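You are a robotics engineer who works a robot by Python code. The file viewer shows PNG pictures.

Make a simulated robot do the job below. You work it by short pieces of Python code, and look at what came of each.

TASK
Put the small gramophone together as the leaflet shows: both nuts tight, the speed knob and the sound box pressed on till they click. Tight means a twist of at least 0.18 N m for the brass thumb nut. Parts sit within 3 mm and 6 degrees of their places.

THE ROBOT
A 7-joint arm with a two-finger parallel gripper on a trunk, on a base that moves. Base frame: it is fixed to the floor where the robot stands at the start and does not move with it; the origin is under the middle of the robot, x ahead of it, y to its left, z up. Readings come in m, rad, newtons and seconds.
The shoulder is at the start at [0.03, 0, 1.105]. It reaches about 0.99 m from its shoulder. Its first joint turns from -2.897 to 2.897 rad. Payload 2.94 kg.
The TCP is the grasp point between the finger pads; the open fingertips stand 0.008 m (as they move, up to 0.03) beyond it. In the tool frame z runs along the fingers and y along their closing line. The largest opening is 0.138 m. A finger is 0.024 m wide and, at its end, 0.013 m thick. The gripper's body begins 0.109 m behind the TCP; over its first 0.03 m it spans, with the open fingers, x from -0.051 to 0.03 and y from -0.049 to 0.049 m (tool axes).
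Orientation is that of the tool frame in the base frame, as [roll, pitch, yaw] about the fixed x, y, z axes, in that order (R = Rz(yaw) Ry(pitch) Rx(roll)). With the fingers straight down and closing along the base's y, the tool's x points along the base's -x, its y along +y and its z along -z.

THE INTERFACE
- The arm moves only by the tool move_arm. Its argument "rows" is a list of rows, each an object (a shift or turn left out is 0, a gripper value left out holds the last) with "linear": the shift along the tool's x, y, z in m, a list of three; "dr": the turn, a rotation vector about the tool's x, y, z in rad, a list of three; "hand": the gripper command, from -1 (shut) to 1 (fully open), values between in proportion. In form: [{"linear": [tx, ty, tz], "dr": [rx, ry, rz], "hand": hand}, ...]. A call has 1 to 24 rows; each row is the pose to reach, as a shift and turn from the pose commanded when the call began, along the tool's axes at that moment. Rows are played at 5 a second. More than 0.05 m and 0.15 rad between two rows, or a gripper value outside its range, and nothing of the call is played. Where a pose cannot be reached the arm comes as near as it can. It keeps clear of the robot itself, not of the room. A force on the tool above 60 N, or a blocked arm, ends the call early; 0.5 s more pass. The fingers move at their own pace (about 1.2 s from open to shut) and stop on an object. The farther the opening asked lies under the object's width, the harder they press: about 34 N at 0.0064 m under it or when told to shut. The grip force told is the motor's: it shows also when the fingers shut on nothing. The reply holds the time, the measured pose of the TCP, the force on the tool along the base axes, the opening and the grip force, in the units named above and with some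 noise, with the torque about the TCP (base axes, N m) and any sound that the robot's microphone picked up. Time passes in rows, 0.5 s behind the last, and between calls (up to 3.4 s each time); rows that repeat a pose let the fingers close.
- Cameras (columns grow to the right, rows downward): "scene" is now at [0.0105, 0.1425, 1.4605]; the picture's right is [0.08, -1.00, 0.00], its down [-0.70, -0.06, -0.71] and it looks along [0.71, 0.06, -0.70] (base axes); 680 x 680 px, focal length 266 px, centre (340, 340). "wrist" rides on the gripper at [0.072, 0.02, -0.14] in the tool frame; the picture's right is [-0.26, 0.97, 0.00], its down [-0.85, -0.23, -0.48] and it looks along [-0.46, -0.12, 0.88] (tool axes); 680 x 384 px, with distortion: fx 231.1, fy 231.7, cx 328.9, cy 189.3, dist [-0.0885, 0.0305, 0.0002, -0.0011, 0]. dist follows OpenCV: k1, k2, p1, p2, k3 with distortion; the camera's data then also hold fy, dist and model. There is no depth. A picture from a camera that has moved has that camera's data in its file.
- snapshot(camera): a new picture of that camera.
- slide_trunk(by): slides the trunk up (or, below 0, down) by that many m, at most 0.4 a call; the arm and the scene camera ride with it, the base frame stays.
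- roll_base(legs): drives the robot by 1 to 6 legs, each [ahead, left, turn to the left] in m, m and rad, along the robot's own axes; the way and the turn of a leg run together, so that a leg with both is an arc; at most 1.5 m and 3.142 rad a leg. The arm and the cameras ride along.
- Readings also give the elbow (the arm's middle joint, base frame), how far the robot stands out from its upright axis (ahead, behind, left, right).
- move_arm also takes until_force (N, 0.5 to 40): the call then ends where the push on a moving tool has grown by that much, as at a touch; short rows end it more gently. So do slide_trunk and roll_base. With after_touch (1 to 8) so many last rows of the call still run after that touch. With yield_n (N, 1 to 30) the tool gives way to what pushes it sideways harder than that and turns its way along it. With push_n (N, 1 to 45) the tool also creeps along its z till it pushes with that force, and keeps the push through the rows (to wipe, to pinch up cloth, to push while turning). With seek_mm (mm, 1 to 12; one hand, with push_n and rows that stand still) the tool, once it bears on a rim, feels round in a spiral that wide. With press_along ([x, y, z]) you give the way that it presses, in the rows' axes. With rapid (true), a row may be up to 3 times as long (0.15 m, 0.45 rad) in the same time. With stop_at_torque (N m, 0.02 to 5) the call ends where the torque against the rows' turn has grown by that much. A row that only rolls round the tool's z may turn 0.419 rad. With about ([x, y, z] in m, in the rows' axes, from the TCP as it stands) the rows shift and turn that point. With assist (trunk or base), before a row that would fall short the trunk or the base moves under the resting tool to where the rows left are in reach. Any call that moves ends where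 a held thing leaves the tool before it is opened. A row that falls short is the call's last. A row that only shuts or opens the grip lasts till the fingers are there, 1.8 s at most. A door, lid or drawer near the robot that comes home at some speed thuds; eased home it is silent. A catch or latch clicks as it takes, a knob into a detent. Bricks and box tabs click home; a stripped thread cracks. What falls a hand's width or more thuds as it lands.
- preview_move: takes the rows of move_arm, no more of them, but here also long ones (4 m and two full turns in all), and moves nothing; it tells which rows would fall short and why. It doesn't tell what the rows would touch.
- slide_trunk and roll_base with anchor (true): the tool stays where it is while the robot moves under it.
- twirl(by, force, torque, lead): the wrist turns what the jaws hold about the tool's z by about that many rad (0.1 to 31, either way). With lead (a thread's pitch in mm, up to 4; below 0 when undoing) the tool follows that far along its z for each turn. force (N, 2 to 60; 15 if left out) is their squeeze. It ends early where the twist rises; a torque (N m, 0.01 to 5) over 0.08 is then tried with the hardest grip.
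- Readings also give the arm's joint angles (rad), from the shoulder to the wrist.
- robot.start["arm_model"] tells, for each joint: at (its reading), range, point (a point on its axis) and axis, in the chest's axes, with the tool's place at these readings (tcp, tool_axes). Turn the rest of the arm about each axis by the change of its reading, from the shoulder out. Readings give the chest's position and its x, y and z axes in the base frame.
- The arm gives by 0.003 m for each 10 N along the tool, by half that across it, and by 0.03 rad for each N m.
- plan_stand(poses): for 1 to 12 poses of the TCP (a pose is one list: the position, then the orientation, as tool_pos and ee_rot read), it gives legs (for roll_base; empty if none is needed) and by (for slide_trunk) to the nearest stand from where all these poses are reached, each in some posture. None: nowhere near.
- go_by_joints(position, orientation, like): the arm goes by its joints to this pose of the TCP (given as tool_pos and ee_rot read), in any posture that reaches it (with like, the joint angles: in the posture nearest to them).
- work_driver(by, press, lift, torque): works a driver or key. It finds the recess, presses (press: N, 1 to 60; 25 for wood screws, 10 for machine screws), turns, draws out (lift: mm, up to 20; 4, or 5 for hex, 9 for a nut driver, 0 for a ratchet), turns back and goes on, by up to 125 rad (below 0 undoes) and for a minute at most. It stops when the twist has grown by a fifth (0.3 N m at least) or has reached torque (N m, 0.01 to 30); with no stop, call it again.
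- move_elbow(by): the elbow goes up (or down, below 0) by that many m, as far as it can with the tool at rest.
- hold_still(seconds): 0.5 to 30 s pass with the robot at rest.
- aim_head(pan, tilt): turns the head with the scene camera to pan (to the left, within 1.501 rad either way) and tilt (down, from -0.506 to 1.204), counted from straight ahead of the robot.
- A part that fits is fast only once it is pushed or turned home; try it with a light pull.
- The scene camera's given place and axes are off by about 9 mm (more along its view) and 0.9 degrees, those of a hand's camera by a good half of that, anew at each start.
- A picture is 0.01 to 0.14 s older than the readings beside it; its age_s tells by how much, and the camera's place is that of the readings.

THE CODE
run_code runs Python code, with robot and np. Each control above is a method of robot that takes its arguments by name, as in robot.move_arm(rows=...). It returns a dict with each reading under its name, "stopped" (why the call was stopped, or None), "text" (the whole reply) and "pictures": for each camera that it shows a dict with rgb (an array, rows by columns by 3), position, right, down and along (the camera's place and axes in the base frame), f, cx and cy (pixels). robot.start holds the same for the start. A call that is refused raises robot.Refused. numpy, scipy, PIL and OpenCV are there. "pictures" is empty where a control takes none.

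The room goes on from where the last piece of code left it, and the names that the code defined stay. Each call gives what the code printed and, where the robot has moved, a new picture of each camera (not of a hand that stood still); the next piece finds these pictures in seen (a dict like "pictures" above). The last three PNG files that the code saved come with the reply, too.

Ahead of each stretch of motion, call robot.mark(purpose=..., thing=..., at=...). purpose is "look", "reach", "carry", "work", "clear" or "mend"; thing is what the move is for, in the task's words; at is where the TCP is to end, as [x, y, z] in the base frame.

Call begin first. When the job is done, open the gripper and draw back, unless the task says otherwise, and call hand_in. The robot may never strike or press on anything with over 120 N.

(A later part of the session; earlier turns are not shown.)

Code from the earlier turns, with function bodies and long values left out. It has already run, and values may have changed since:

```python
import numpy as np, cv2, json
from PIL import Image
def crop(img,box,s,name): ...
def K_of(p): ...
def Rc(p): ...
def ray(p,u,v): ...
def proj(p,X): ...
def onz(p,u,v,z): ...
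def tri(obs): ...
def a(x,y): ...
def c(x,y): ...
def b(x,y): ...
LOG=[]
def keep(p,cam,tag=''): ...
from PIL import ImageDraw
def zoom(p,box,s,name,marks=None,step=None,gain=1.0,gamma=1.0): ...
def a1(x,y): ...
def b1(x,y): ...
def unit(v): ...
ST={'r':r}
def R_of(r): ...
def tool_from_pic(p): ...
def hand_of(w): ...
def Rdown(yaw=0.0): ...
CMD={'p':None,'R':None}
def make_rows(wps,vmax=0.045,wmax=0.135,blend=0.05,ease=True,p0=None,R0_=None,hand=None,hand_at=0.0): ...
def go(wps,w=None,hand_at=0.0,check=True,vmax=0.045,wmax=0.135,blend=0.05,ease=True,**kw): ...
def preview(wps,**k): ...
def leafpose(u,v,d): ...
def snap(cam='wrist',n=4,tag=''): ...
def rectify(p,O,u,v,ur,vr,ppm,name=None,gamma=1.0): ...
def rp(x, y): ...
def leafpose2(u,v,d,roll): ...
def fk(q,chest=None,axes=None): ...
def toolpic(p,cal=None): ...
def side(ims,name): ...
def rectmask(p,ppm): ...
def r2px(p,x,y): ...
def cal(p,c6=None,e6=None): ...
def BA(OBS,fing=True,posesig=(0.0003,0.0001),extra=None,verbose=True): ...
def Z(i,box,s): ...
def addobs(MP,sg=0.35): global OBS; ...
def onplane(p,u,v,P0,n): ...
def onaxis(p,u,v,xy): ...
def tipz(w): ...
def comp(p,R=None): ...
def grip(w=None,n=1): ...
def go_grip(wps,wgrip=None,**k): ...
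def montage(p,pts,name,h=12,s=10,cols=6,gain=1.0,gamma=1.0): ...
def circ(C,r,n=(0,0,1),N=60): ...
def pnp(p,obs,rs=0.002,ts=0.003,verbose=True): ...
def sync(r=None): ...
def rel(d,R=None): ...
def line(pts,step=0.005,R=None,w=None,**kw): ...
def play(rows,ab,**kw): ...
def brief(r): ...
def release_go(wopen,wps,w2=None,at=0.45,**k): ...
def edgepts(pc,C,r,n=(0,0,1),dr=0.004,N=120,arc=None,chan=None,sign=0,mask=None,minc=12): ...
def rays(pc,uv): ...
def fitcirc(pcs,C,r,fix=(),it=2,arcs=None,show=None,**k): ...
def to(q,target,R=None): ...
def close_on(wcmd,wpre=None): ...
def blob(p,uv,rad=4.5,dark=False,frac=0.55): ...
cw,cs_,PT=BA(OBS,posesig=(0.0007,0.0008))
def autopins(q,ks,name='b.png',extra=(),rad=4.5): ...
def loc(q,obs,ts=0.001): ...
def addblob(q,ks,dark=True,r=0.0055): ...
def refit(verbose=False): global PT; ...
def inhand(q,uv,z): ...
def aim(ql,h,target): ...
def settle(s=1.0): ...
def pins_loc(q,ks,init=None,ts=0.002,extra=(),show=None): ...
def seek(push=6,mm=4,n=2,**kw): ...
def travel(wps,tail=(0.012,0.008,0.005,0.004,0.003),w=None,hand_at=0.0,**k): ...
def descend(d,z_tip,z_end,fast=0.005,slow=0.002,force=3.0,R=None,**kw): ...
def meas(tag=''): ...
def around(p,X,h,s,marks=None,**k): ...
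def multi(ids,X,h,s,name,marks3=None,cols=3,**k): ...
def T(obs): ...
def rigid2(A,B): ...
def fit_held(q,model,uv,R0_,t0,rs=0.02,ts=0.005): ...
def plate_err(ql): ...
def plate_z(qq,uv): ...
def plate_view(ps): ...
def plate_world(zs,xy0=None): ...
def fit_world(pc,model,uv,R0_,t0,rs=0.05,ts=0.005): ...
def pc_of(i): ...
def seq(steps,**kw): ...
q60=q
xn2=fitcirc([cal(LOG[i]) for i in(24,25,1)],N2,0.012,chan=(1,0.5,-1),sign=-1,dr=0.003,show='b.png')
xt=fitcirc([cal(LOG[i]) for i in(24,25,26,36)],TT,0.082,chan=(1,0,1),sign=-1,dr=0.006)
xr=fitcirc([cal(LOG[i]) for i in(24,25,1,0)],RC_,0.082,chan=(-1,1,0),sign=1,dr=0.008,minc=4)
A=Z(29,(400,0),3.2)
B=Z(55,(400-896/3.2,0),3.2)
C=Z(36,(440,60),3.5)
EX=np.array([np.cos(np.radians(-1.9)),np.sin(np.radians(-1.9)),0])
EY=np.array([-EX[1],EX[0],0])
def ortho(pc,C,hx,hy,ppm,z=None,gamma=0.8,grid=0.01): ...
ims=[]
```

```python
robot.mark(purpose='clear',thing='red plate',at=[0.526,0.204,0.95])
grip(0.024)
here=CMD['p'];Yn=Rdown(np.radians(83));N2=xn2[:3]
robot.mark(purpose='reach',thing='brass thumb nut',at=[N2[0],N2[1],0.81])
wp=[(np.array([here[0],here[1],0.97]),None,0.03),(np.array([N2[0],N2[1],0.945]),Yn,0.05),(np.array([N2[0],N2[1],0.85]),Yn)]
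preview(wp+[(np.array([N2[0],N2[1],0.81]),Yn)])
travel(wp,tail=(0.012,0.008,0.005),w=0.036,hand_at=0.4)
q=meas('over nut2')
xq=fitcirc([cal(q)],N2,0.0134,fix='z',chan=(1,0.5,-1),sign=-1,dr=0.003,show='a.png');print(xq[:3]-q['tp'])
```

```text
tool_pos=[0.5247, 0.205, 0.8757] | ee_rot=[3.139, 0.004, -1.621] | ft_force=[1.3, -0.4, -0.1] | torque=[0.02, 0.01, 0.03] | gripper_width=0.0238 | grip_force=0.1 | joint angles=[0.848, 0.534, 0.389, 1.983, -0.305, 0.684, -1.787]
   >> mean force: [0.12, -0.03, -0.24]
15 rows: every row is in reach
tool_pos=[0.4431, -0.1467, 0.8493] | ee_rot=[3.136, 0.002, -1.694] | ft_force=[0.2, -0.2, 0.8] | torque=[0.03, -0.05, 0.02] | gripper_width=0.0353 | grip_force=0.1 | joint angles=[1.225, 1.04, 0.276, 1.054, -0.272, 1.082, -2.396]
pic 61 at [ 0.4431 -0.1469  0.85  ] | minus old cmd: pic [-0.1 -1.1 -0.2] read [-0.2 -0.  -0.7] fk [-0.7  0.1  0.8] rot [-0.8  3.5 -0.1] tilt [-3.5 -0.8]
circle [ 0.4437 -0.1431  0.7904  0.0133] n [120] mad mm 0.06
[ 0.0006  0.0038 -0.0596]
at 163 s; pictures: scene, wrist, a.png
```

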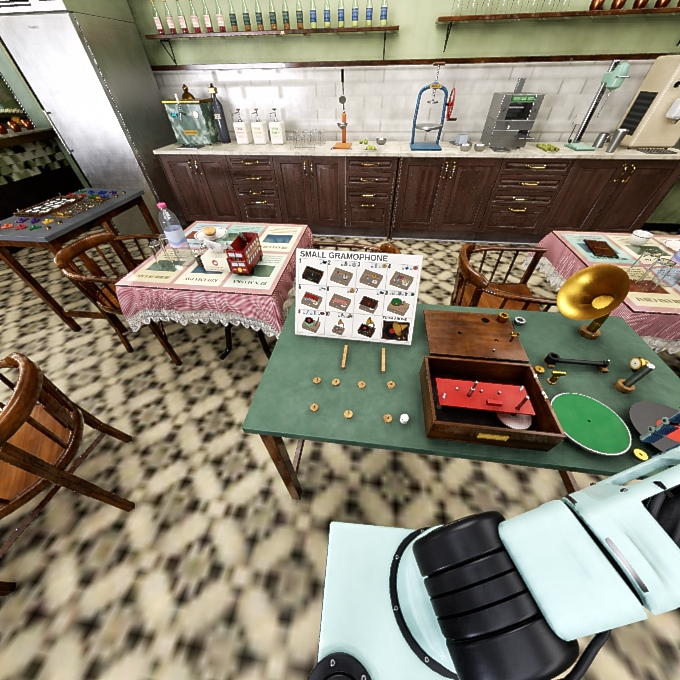

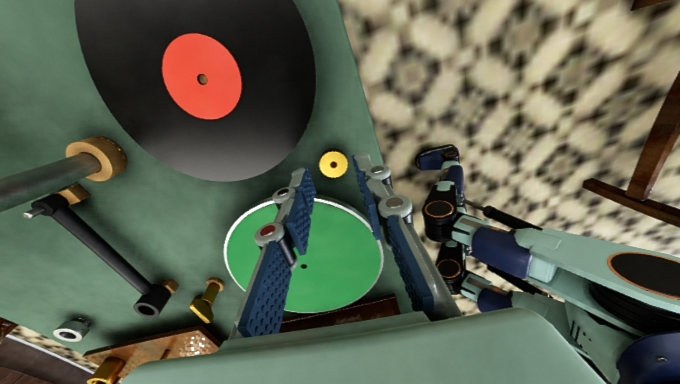

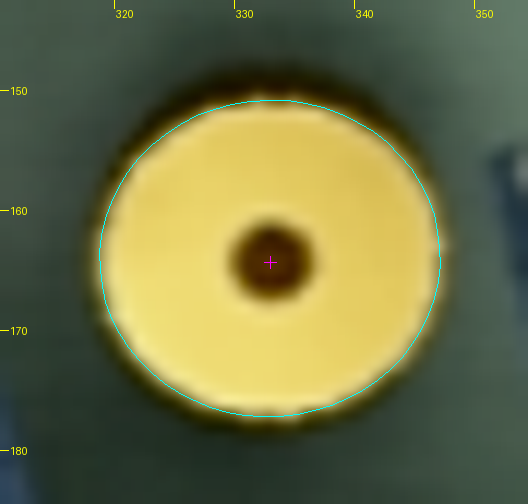

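```python
q61=q
p24=ql_24=pnp(LOG[24],[(PT[k],*blob(LOG[24],proj(cal(LOG[24]),PT[k])[0]+[0.5,-0.5],rad=3.5)) for k in('p2','p4')],rs=0.0008,ts=0.001)
xn2=fitcirc([cal(q),p24,cal(LOG[25]),cal(LOG[26])],[0.4437,-0.1445,0.792],0.0133,chan=(1,0.5,-1),sign=-1,dr=0.003)
xt=fitcirc([cal(q),p24,cal(LOG[25]),cal(LOG[26]),cal(LOG[36])],xt[:3],0.088,chan=(1,0,1),sign=-1,dr=0.005)
xr=fitcirc([cal(q),p24,cal(LOG[25])],xr[:3],0.03,chan=(1,-1,0),sign=-1,dr=0.008)
print(T([(61,333,164.3),(24,84.9,147),(25,71.8,152.9)]))
print(T([(61,304,266.3),(24,173.3,187.5),(25,166.5,196.6),(26,143.8,212.3)]),T([(61,202.5,79.3),(24,47,214),(25,33,224)]))
side([zoom(q,(312,142,354,186),14,None,gamma=0.6),zoom(LOG[26],(8,140,56,184),14,None,gamma=0.6)],'a.png')
zoom(q,(0,120,260,384),4.5,'b.png',gamma=0.8);
```

```text
pnp tool [0.5195 0.142  0.9043] tilt [0.  2.6] vs reported [0.13 0.02 0.19] rms px 0.21
circle [ 0.4434 -0.144   0.7926  0.0132] n [120, 120, 120, 120] mad mm 0.17
circle [ 0.5158 -0.052   0.8098  0.0883] n [107, 120, 120, 110, 43] mad mm 0.31
circle [ 0.5075 -0.2512  0.8051  0.0302] n [120, 120, 94] mad mm 0.19
(array([ 0.4432, -0.144 ,  0.7925]), array([0.2, 0.2, 0.1]))
(array([ 0.5154, -0.0515,  0.8113]), array([0.6, 0.8, 1.1, 0.3])) (array([ 0.5073, -0.2508,  0.8048]), array([0.2, 0.9, 1.1]))
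at 163 s; pictures: a.png, b.png
```

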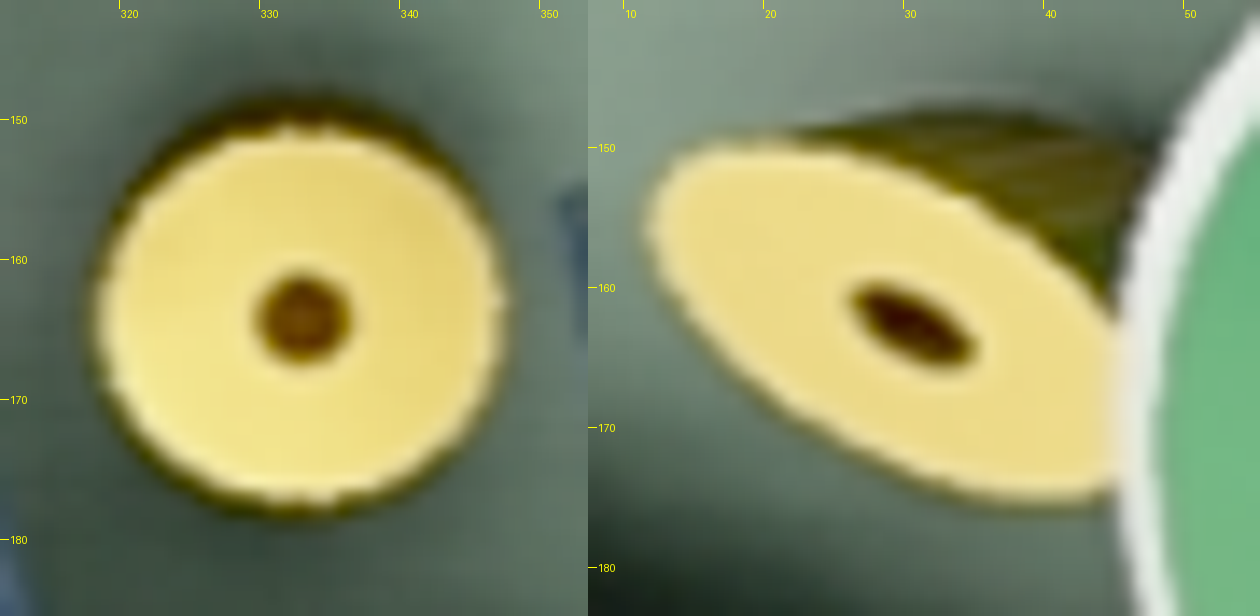

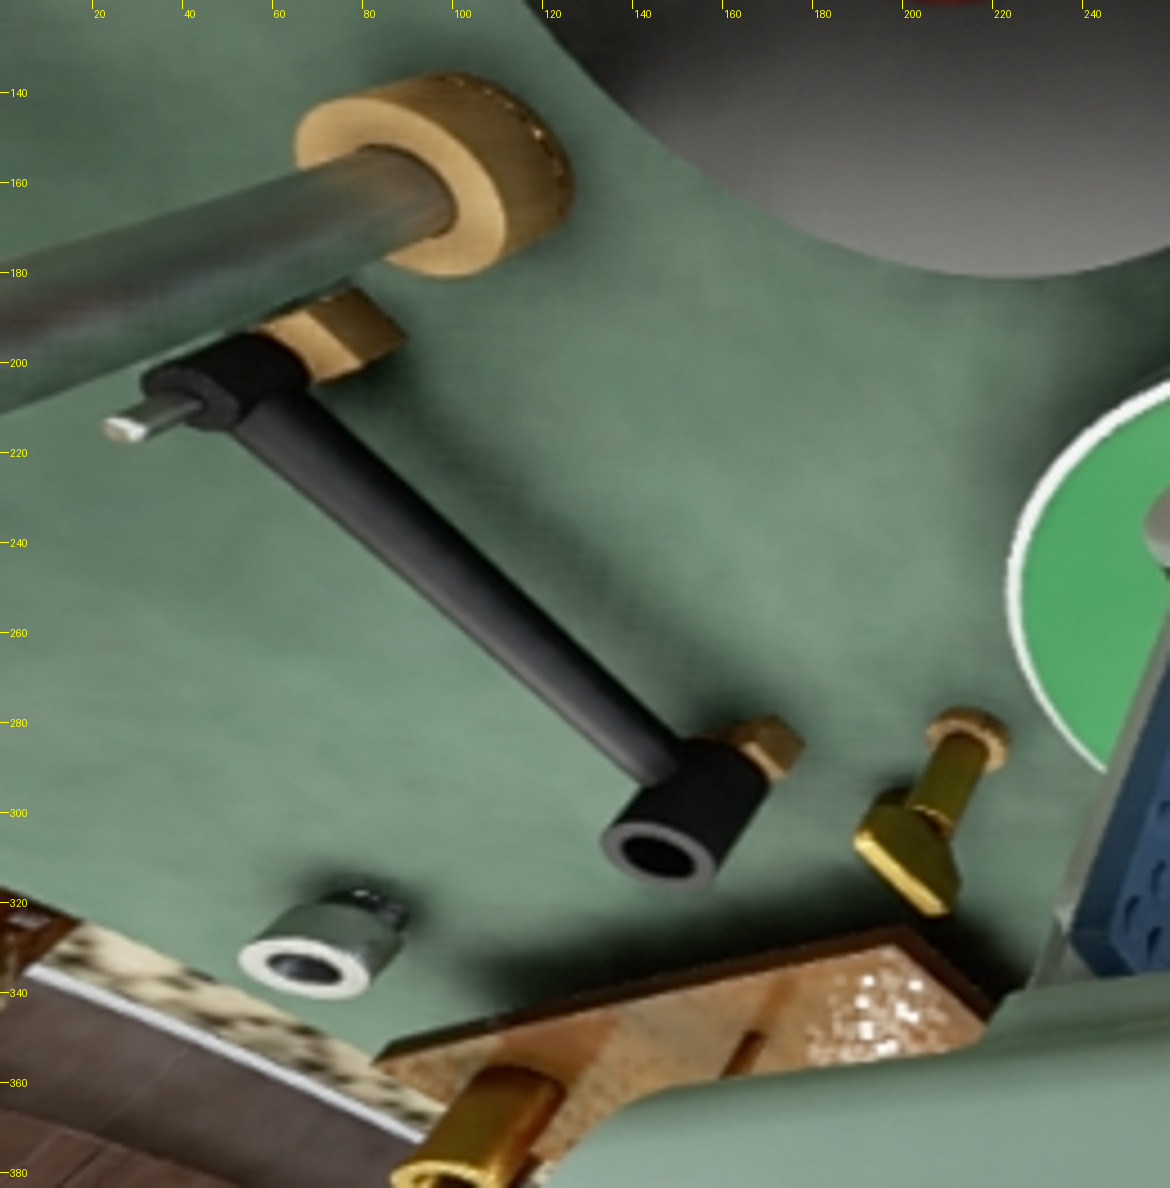

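```python
xq=fitcirc([cal(q)],xn2[:3],0.0132,fix='z',chan=(1,0.5,-1),sign=-1,dr=0.003)
go([to(q,[xq[0],xq[1],0.8113],Yn)],vmax=0.014)
close_on(0.0235,0.031)
q=meas('nut2 gripped');qN=q
xq=fitcirc([cal(q)],xn2[:3],0.0132,fix='z',chan=(1,0.5,-1),sign=-1,dr=0.003,show='a.png');hN=q['tR'].T@(xq[:3]-q['tp']);print(hN)
```

```text
circle [ 0.4434 -0.144   0.7926  0.0132] n [120] mad mm 0.06
tool_pos=[0.4422, -0.1423, 0.8118] | ee_rot=[3.136, 0.002, -1.694] | ft_force=[0.6, 0.0, 0.2] | torque=[-0.02, -0.02, -0.04] | gripper_width=0.0353 | grip_force=0.1 | joint angles=[1.22, 1.091, 0.265, 1.075, -0.283, 1.012, -2.386]
tool_pos=[0.4422, -0.1424, 0.8118] | ee_rot=[3.136, 0.002, -1.694] | ft_force=[-0.3, -0.3, -0.1] | torque=[0.02, -0.01, 0.01] | gripper_width=0.0255 | grip_force=9.6 | joint angles=[1.22, 1.091, 0.265, 1.075, -0.283, 1.012, -2.386]
   >> mean force: [0.08, -0.05, -0.02]
pic 62 at [ 0.4426 -0.1435  0.8112] | minus old cmd: pic [-0.4 -0.5 -0.5] read [-1.2  1.6  0.5] fk [-2.   1.  -0.5] rot [0.4 6.  0.3] tilt [-6.   0.4]
circle [ 0.4424 -0.1435  0.7926  0.0131] n [120] mad mm 0.13
[0.     0.0001 0.0186]
at 165 s; pictures: scene, wrist, a.png
```

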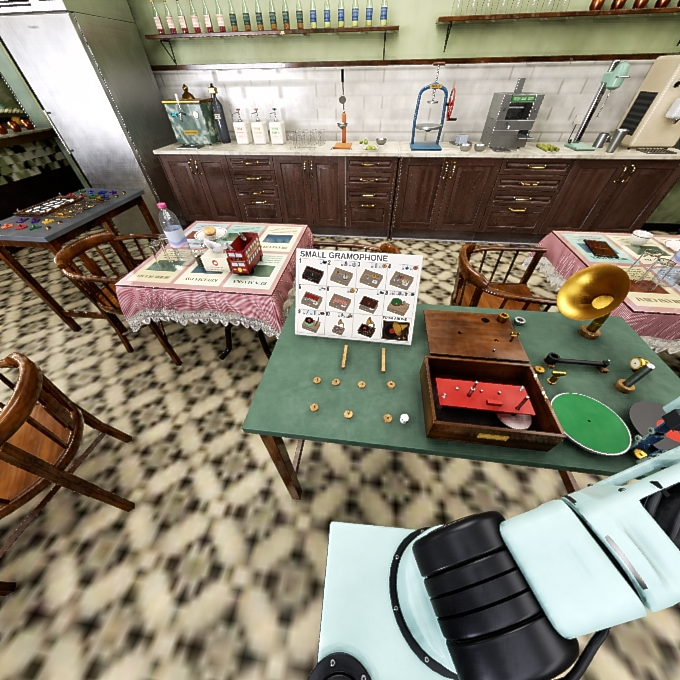

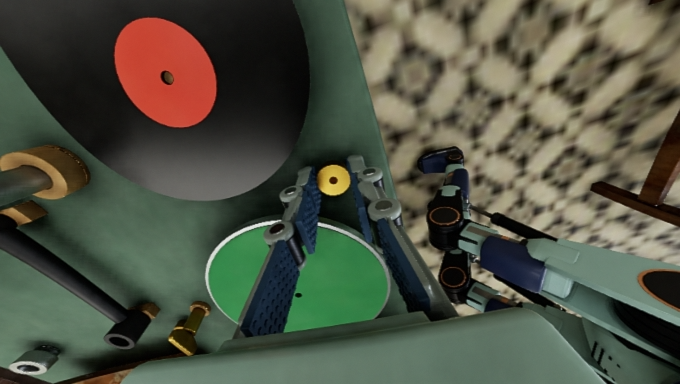

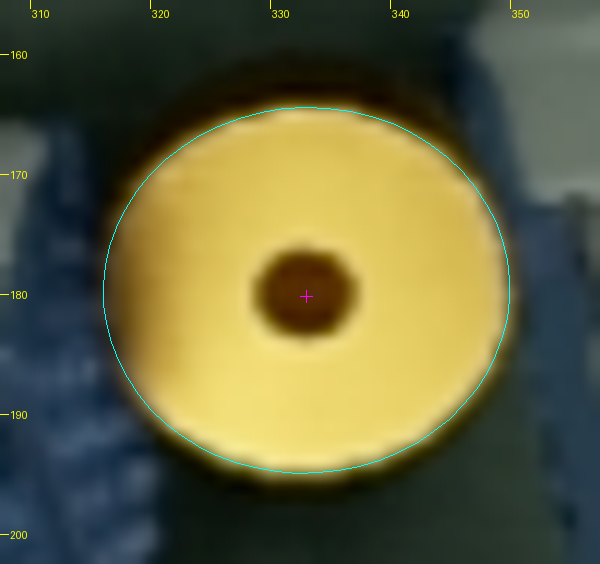

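```python
grip(0.0203)
p1=PT['p1'];here=CMD['p'];Yw=Rdown(np.radians(150))
robot.mark(purpose='carry',thing='brass thumb nut',at=[p1[0],p1[1],0.891])
travel([(np.array([here[0],here[1],0.965]),None,0.05),(np.array([p1[0],p1[1],0.975]),Yw,0.025),(np.array([p1[0],p1[1],0.908]),Yw)],tail=(0.012,0.008,0.005,0.004))
q=meas('nut2 hover')
SP=np.r_[PT['p3'][:2],0.905]
mg=montage(q,{**{k:PT[k] for k in('p1','p2','p4','p5','p7','arb')},'sp':SP},'b.png',gamma=0.9,cols=7)
zoom(q,(280,110,390,220),9,'a.png',marks=[proj(cal(q),p1)]);
```

```text
tool_pos=[0.4422, -0.1424, 0.8118] | ee_rot=[3.136, 0.002, -1.694] | ft_force=[0.5, 0.3, -0.6] | torque=[-0.02, -0.04, 0.03] | gripper_width=0.0255 | grip_force=21.8 | joint angles=[1.22, 1.091, 0.265, 1.075, -0.283, 1.012, -2.386]
   >> mean force: [-0.22, -0.2, 0.23]
tool_pos=[0.539, 0.3249, 0.9085] | ee_rot=[3.142, -0.001, -0.526] | ft_force=[-0.5, 0.6, -0.2] | torque=[-0.01, -0.01, 0.03] | gripper_width=0.0255 | grip_force=22.1 | joint angles=[0.82, 0.447, 0.672, 2.089, -0.412, 0.737, -2.501]
pic 63 at [0.5385 0.326  0.9081] | minus old cmd: pic [ 3.1  0.2 -0.4] read [ 1.8 -1.1  0.5] fk [1.  1.1 0.2] rot [-0.5 -1.5  1. ] tilt [ 1.5 -0.5]
at 170 s; pictures: scene, wrist, b.png, a.png
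```

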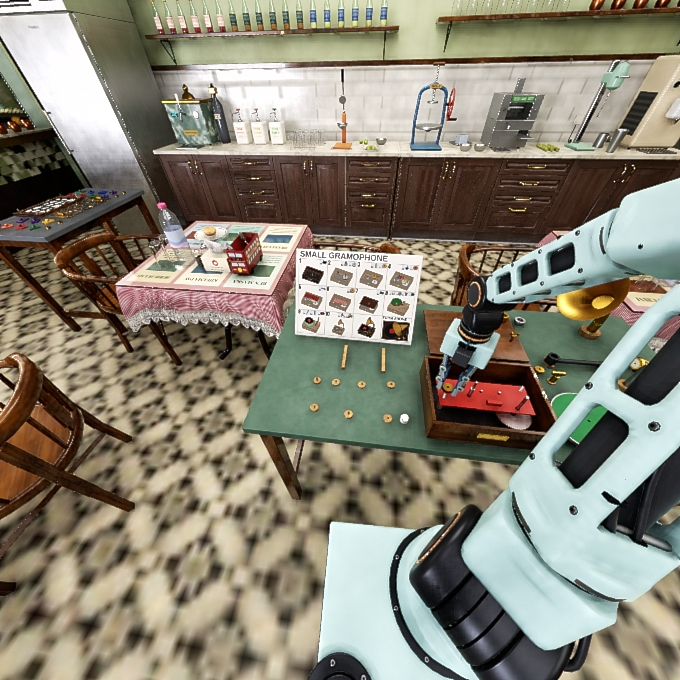

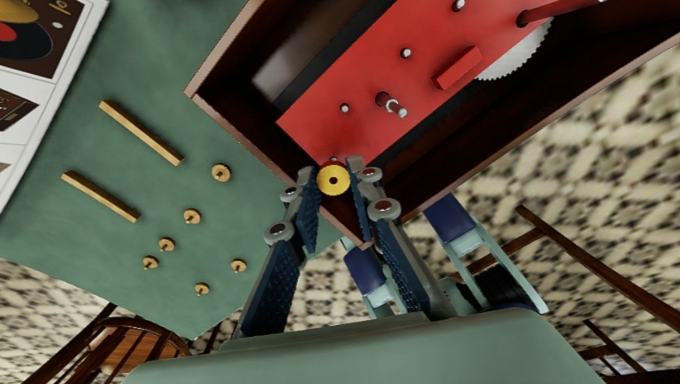

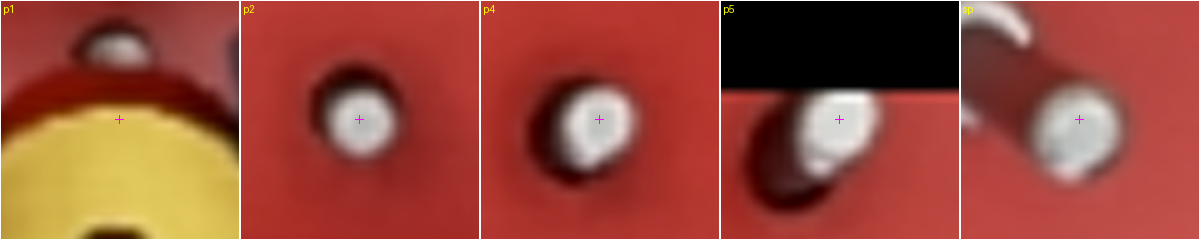

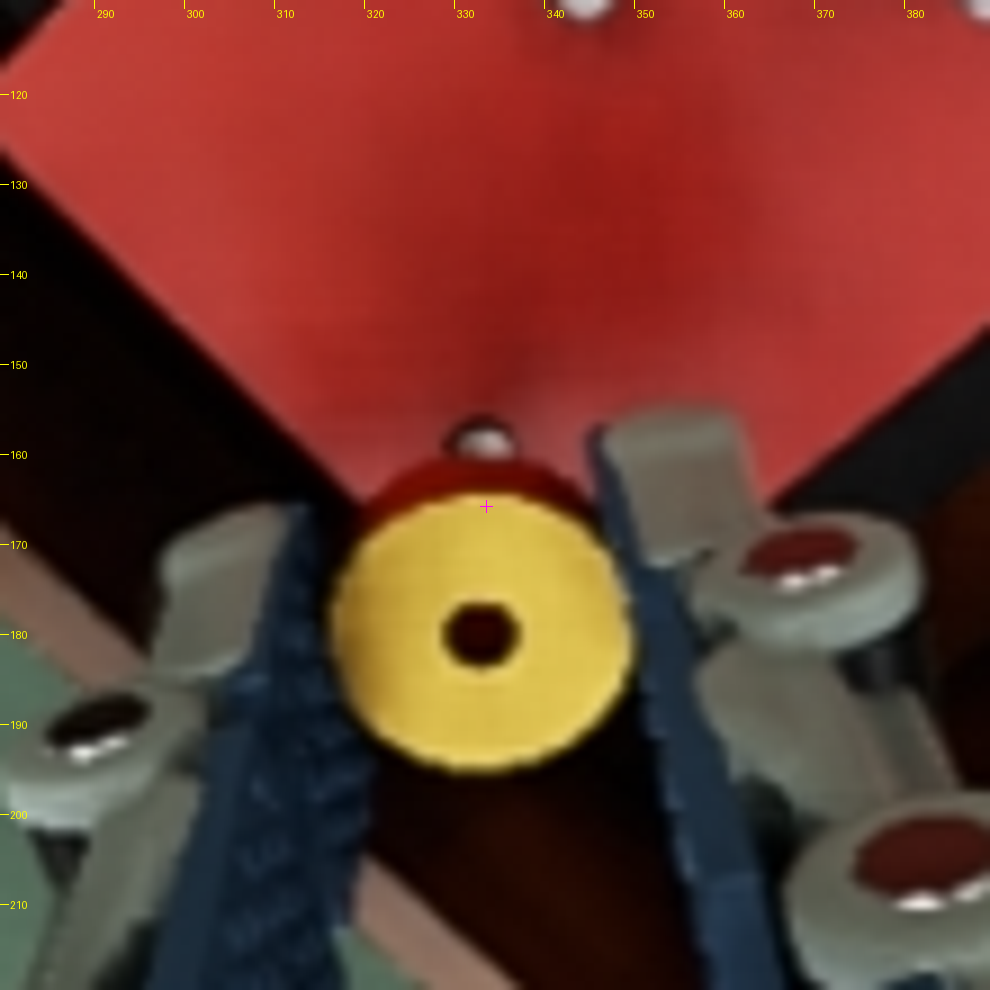

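```python
q63=q
ob={'p2':(361,122),'p4':(601,121),'p5':(842,119)}
ql=loc(q,[(PT[k],*mg(k,*v)[1:]) for k,v in ob.items()],ts=0.001)
d=aim(ql,[0,0.0001,0.0326],PT['p1'])
CMD['p']=ql['tp'].copy()
descend(d,0.8915,0.878,fast=0.003,slow=0.0015,force=3)
q=meas('nut2 touch')
mg=montage(q,{**{k:PT[k] for k in('p1','p2','p4','p5','p7','arb')},'sp':SP},'b.png',gamma=0.9,cols=7)
zoom(q,(290,130,380,220),10,'a.png',marks=[proj(cal(q),p1)]);
```

```text
pnp tool [0.5386 0.326  0.9078] tilt [ 1.5 -0.5] vs reported [ 0.11 -0.02 -0.3 ] rms px 0.06
part at [0.5386 0.3259 0.8752] shift mm [-1.4   0.06]
tool_pos=[0.5368, 0.3263, 0.8793] | ee_rot=[3.142, -0.001, -0.526] | ft_force=[-1.6, -1.3, -2.2] | torque=[0.01, 0.02, -0.02] | gripper_width=0.0255 | grip_force=21.7 | joint angles=[0.78, 0.503, 0.623, 2.108, -0.471, 0.668, -2.45]
   >> stopped in row 15: the force on the tool changed by as much as was asked; the commanded pose now lies on the row's line, as far along as the tool got
pic 64 at [0.5371 0.3261 0.8793] | minus old cmd: pic [ 0.4 -0.3 -0.1] read [-0.4  0.2  0.1] fk [-0.4  0.3  0.3] rot [ 0.2  0.9 -2.2] tilt [-0.5  0. ]
at 174 s; pictures: scene, wrist, b.png, a.png
```

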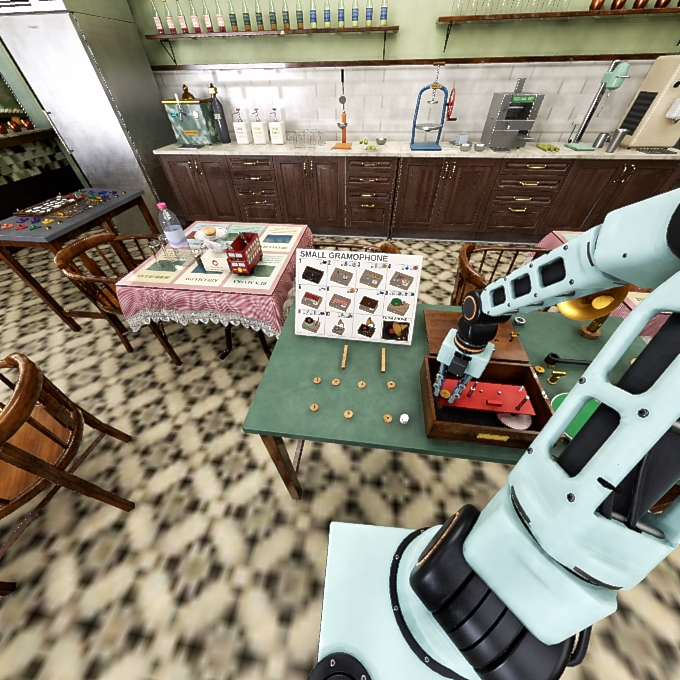

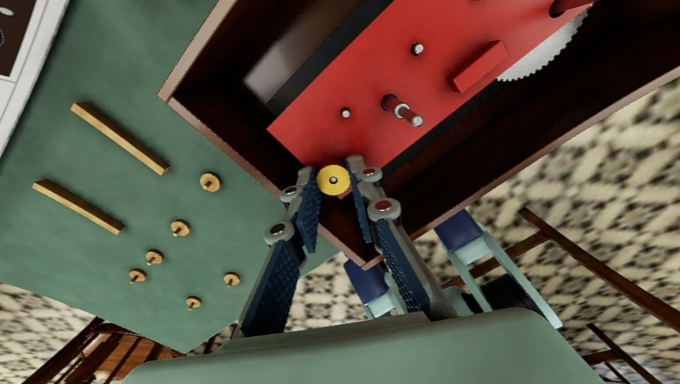

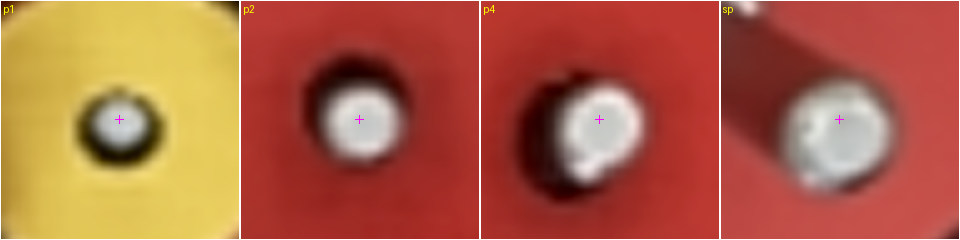

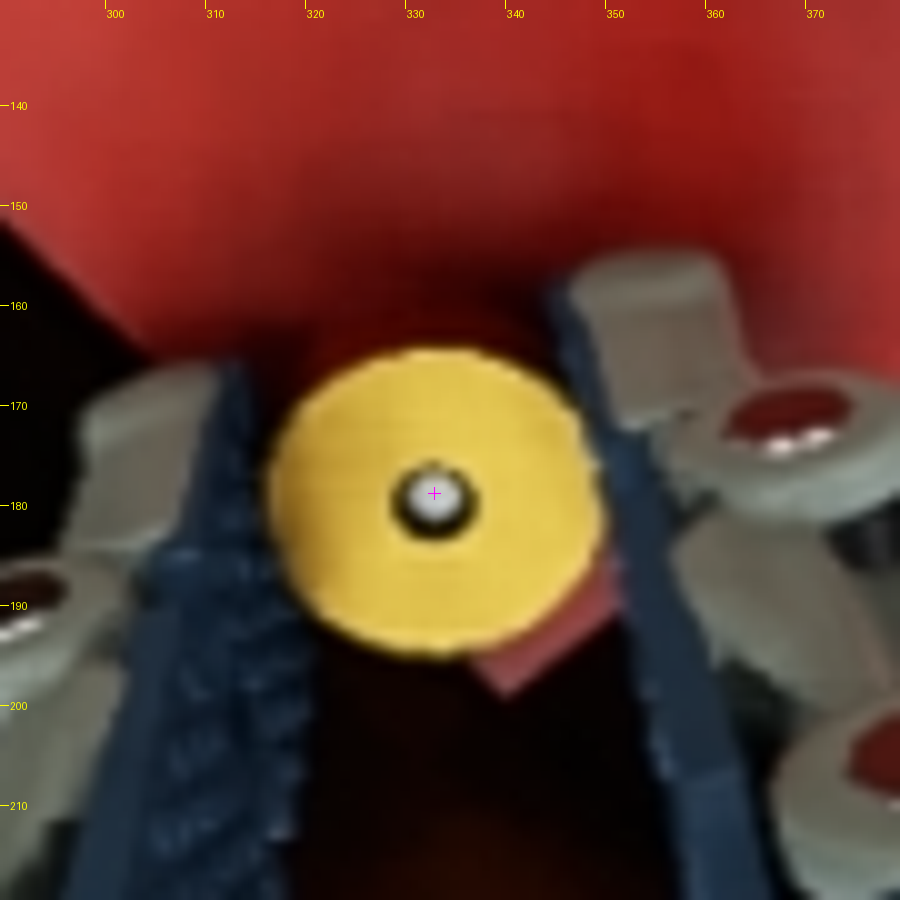

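```python
robot.mark(purpose='work',thing='brass thumb nut',at=[0.5372,0.326,0.877])
r=robot.twirl(by=20,force=15,torque=0.25,lead=0.8);ST['r']=r;print(r['text']);sync()
q=meas('nut2 twirled')
zoom(q,(290,130,380,220),10,'a.png',marks=[proj(cal(q),p1)]);
```

```text
t: 237.1
tool_pos: [0.5368, 0.3245, 0.8778]
ee_rot: [-3.139, -0.009, 3.059]
ft_force: [0.3, -1.6, 0.7]
mean force: [0.04, -1.13, 0.11]
torque: [0.01, -0.01, -0.03]
gripper_width: 0.038
grip_force: 0.0
joint angles: [0.216, 0.435, -0.038, 2.103, 0.023, 0.613, -0.185]
elbow: [0.3201, 0.3865, 1.4189]
trunk travel left (down, up): [-0.326, 0.128]
robot x, y, heading: [0.1116, 0.422, 0.005]
stands out: [0.478, 0.283, 0.283, 0.283]
chest position: [0.1116, 0.4269, 1.1048]
chest axes: [[1.0, 0.0031, 0.0], [-0.0031, 1.0, 0.0001], [0.0, -0.0001, 1.0]]
head pan, tilt: [0.082, 0.777]
fingers rolled: 19.076
strokes: 8
stopped: the twist at the wrist rose to the torque asked for
pic 65 at [0.537  0.325  0.8773] | minus old cmd: pic [ 0.4 -0.  -0.3] read [-0.4  0.   0.3] fk [-1.2  2.3 -0.8] rot [0. 0. 0.] tilt [-8.9 -2.3]
at 237 s; pictures: scene, wrist, a.png
```

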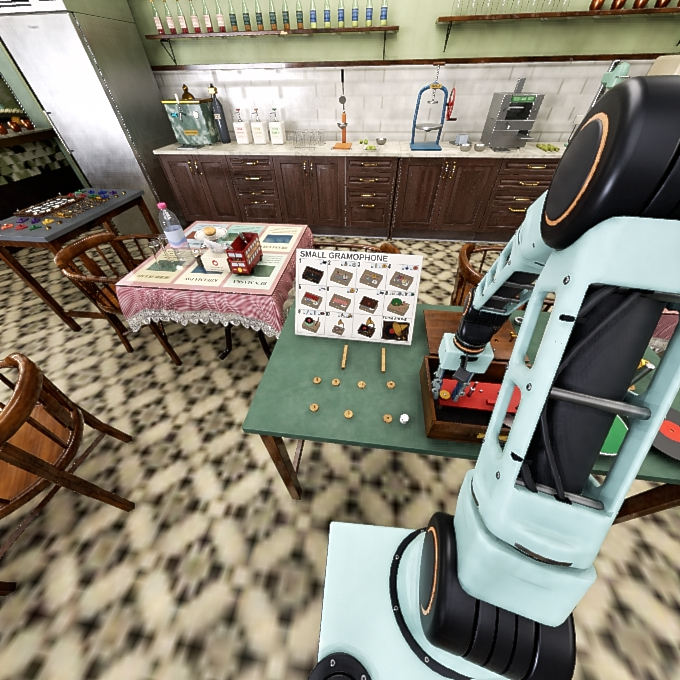

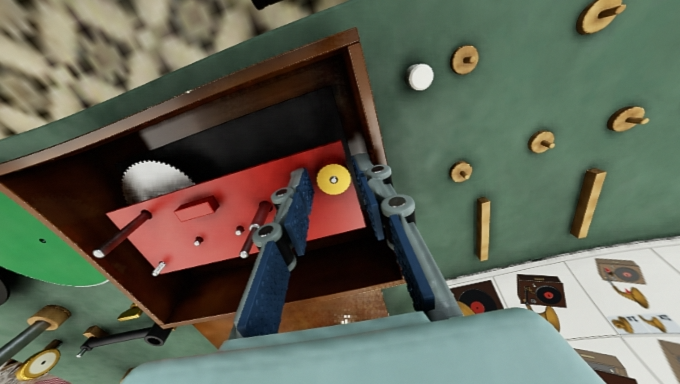

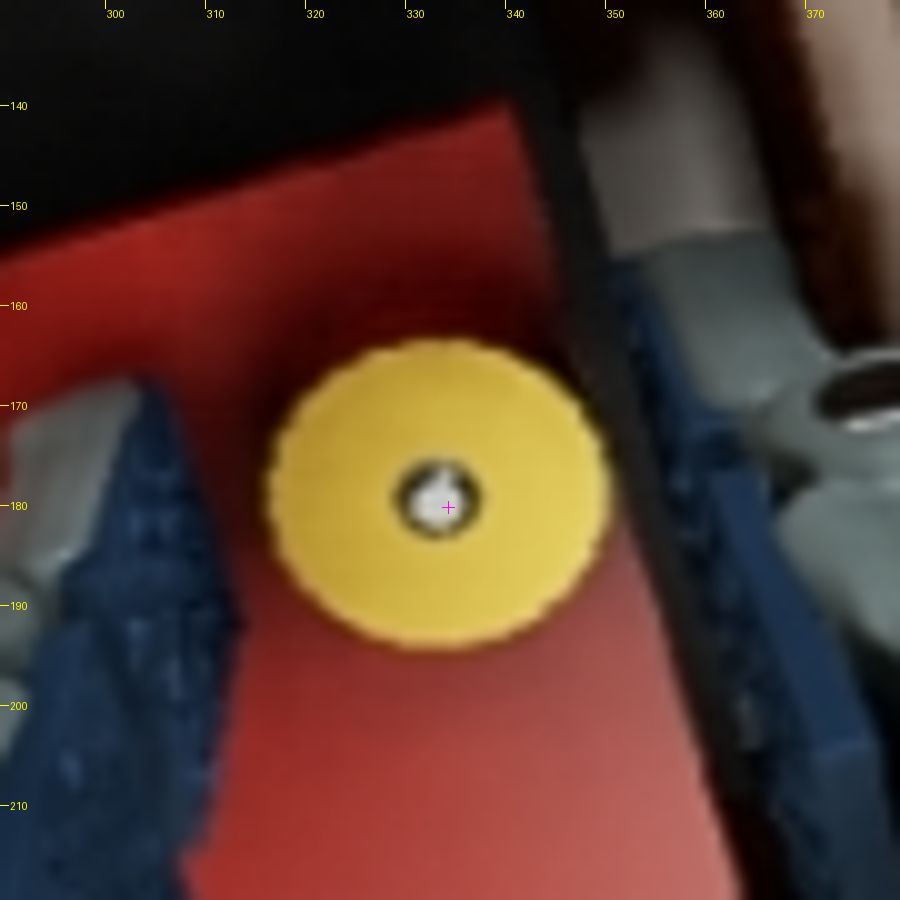

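```python
import inspect
import dis
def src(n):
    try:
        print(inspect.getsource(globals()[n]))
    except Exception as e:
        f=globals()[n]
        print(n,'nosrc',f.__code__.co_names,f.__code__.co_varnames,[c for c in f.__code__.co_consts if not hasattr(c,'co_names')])
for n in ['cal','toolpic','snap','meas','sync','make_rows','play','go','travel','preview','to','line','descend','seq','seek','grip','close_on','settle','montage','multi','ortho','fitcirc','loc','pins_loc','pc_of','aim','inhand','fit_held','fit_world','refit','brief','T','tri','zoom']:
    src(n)
print(seen.keys())
for i in range(55,66):
    p=LOG[i]; print(i,{k:(np.round(v,3) if isinstance(v,np.ndarray) and v.size<4 else (v if isinstance(v,(str,int,float)) else '..')) for k,v in p.items() if k in('tag','cam','position','tp')})
```

```text
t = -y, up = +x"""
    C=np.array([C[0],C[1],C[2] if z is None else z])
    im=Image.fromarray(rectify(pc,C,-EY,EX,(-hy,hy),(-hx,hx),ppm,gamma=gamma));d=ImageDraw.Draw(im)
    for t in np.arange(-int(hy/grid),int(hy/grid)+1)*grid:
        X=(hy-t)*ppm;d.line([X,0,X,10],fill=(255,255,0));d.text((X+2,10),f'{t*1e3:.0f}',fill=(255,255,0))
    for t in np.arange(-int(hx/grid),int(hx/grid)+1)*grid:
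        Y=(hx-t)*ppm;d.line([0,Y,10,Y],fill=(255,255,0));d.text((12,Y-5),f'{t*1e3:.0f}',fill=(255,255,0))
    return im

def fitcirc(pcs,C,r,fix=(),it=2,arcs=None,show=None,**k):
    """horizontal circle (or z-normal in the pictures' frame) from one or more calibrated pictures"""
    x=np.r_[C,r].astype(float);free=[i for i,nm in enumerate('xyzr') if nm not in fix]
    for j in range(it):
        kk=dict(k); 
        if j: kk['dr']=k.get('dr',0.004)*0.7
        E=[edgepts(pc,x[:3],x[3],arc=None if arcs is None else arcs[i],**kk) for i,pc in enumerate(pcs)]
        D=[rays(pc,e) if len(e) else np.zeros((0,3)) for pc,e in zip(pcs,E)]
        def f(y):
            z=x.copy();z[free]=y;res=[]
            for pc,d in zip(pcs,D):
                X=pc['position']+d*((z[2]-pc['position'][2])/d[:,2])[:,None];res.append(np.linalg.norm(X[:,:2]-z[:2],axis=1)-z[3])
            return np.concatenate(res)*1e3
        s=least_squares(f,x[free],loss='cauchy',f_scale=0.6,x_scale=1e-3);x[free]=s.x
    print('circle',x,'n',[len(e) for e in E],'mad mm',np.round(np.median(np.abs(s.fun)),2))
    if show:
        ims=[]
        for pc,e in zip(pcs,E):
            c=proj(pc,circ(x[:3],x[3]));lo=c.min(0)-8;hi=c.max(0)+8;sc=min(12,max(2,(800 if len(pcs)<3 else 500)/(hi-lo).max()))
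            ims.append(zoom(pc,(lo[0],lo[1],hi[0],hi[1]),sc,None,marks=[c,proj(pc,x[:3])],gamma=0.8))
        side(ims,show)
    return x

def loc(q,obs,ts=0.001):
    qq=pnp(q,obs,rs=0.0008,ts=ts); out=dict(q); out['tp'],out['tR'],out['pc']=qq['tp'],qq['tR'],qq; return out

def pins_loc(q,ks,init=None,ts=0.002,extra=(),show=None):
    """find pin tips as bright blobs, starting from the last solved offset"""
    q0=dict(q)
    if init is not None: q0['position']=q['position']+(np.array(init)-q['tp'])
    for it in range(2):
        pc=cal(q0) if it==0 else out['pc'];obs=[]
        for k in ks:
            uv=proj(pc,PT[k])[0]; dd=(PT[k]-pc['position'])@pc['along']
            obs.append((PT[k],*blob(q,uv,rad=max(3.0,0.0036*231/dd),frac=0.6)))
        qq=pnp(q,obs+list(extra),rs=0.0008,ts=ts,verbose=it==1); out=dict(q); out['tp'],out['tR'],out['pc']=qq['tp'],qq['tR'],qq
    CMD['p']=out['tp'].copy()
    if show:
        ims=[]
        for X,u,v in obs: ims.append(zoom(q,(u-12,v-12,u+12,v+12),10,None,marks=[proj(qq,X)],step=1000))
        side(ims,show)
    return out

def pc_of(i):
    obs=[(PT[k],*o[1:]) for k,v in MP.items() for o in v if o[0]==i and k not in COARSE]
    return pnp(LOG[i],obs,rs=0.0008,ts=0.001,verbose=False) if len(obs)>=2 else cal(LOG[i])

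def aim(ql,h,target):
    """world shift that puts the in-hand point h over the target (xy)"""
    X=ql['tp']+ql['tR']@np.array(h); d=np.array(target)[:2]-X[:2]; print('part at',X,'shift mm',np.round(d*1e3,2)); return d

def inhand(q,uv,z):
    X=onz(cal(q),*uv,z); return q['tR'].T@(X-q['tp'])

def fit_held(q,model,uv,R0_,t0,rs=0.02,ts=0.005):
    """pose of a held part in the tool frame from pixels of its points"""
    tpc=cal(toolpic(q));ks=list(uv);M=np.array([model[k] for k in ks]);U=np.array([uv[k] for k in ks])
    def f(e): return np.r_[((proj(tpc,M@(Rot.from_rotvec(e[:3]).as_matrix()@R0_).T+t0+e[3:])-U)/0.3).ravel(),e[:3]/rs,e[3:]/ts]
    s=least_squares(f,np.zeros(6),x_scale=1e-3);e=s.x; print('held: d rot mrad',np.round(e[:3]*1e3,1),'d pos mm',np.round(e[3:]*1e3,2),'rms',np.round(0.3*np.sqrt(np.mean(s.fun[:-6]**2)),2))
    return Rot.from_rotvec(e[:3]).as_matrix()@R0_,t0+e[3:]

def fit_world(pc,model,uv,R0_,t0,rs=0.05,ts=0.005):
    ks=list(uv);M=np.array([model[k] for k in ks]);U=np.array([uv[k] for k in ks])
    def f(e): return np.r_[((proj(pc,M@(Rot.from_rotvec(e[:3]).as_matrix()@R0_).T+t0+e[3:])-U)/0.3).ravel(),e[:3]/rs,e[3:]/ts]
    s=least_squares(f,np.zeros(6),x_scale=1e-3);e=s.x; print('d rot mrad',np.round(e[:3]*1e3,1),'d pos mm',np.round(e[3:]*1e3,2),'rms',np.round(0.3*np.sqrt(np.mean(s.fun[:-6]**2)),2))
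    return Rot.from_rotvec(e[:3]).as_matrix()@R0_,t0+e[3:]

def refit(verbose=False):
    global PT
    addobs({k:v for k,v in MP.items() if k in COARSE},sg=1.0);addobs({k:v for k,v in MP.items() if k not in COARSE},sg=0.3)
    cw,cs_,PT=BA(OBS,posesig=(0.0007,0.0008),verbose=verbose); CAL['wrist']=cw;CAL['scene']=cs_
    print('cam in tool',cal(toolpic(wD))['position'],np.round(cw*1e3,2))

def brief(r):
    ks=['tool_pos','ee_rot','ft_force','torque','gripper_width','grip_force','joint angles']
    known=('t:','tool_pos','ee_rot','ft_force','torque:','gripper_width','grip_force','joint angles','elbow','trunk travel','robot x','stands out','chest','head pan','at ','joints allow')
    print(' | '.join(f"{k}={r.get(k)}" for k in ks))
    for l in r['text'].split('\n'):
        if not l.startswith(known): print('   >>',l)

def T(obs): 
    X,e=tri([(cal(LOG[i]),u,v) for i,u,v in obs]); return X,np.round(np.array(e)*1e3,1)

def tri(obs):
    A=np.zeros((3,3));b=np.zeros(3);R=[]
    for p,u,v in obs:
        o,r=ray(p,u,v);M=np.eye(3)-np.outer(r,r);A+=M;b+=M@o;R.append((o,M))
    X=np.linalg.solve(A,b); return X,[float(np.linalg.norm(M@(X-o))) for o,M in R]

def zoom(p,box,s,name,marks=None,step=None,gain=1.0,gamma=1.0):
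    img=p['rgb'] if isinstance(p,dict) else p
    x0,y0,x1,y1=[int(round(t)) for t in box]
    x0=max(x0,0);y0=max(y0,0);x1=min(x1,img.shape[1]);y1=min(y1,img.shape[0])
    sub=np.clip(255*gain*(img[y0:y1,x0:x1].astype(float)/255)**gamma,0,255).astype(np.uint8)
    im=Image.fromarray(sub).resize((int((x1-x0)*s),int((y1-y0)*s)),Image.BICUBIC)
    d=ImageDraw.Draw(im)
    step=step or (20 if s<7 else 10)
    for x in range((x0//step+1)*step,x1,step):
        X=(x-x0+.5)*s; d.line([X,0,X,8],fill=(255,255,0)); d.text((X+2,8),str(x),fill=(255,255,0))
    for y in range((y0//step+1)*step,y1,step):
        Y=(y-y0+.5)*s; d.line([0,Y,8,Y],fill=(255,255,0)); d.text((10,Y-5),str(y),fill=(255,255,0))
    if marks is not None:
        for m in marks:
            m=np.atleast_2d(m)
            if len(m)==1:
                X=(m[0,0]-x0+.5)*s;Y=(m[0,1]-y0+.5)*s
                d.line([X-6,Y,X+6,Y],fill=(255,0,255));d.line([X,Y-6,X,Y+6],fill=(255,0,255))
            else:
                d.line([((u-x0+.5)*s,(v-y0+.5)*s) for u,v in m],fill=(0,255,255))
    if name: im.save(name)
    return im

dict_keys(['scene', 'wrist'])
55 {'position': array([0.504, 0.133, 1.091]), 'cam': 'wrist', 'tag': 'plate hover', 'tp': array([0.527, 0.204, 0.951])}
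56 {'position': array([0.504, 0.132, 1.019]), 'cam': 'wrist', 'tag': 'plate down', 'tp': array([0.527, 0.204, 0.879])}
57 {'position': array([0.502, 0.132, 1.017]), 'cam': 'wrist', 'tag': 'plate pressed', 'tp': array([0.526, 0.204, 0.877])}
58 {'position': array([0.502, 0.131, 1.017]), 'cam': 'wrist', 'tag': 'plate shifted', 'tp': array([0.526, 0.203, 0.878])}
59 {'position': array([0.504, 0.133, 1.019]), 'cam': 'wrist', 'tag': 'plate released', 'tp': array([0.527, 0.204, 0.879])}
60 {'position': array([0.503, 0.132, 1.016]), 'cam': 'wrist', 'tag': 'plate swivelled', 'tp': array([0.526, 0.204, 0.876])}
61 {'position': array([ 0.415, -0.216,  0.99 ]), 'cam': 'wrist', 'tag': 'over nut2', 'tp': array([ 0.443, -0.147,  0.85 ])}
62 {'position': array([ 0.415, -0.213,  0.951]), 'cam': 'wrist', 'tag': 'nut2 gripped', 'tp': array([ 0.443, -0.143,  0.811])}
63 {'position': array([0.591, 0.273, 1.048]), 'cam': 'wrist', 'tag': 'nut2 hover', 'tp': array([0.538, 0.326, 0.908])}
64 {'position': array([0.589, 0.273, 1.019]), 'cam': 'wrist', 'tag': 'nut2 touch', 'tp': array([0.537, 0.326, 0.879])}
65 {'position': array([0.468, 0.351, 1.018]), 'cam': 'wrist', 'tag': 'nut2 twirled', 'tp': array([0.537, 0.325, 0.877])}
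at 237 s; pictures: none, as the robot has not moved
```

```python
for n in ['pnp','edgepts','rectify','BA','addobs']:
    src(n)
ps=snap('scene',4,'after nut'); 
print(type(ps))
zoom(LOG[-1],(0,0,680,680),2,'a.png',step=50)
zoom(LOG[65],(0,0,680,384),2,'b.png',step=50)
zoom(LOG[61],(0,0,680,384),2,'c.png',step=50)
```

```text
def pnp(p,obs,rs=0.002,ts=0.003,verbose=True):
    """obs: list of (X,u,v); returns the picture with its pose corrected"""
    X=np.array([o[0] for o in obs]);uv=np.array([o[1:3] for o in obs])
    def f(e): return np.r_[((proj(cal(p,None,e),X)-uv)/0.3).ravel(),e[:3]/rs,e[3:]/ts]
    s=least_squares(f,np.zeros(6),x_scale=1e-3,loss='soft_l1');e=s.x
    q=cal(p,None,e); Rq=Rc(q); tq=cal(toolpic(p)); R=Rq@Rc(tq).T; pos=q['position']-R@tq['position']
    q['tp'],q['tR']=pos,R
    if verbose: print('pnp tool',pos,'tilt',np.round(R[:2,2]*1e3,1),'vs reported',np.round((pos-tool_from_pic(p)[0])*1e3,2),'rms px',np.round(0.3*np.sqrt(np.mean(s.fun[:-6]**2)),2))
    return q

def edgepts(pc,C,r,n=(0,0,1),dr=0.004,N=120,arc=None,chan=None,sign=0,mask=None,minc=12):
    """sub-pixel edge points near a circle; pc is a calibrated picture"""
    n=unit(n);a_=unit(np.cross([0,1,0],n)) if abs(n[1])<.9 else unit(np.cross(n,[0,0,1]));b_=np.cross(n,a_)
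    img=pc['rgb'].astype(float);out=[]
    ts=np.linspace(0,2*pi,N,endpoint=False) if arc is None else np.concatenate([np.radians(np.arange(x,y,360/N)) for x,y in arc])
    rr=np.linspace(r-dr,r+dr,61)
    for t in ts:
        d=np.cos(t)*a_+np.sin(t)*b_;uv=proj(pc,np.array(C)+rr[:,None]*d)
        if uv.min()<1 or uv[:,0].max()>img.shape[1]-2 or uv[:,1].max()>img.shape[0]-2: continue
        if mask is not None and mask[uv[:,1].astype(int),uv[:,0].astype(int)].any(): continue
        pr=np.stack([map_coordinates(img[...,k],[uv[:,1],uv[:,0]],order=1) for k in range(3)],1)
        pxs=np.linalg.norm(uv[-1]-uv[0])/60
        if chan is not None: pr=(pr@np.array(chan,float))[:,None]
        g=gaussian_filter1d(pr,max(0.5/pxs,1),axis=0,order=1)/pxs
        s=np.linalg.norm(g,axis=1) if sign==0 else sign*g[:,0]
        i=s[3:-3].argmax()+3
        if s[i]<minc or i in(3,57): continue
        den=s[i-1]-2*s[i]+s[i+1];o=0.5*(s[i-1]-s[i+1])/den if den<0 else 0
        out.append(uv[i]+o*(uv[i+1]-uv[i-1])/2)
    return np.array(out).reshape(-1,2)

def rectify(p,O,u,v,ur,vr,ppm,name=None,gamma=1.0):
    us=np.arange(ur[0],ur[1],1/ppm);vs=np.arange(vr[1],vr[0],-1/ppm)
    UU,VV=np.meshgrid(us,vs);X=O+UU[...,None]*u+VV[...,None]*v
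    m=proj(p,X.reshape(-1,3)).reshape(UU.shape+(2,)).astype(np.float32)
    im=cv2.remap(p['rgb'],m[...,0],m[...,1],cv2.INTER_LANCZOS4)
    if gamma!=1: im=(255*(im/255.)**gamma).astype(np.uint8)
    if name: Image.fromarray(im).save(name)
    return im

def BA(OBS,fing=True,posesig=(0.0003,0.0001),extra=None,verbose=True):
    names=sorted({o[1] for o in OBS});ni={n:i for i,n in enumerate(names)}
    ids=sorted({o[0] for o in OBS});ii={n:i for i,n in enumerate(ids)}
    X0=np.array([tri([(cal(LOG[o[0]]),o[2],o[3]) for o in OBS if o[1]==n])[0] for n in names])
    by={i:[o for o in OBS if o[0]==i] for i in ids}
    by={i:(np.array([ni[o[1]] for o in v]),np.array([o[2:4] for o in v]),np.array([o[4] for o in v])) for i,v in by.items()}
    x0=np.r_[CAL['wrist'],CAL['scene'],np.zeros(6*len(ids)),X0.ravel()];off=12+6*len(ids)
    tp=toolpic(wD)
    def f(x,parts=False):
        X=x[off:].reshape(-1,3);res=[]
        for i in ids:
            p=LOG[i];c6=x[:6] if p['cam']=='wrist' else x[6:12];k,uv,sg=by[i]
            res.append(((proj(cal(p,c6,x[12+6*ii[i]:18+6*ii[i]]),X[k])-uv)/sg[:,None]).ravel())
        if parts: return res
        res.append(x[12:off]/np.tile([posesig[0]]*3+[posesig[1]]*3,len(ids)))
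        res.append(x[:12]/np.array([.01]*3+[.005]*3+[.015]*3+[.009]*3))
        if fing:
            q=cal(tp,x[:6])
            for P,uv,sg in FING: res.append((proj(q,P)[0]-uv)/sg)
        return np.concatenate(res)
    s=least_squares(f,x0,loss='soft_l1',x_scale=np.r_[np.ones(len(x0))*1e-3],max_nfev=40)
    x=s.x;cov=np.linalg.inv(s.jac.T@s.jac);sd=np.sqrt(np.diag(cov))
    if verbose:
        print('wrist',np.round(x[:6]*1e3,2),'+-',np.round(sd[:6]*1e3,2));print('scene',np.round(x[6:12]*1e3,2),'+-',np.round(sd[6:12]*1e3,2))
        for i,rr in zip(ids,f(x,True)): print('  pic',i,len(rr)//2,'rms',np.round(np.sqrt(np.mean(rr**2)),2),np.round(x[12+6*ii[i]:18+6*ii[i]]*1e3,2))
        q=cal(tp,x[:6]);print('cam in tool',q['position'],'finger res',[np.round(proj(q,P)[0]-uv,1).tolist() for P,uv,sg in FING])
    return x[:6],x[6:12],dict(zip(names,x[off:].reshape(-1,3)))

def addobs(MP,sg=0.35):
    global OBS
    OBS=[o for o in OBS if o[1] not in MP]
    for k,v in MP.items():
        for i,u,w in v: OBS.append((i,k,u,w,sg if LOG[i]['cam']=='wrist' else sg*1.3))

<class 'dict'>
at 237 s; pictures: a.png, b.png, c.png
```

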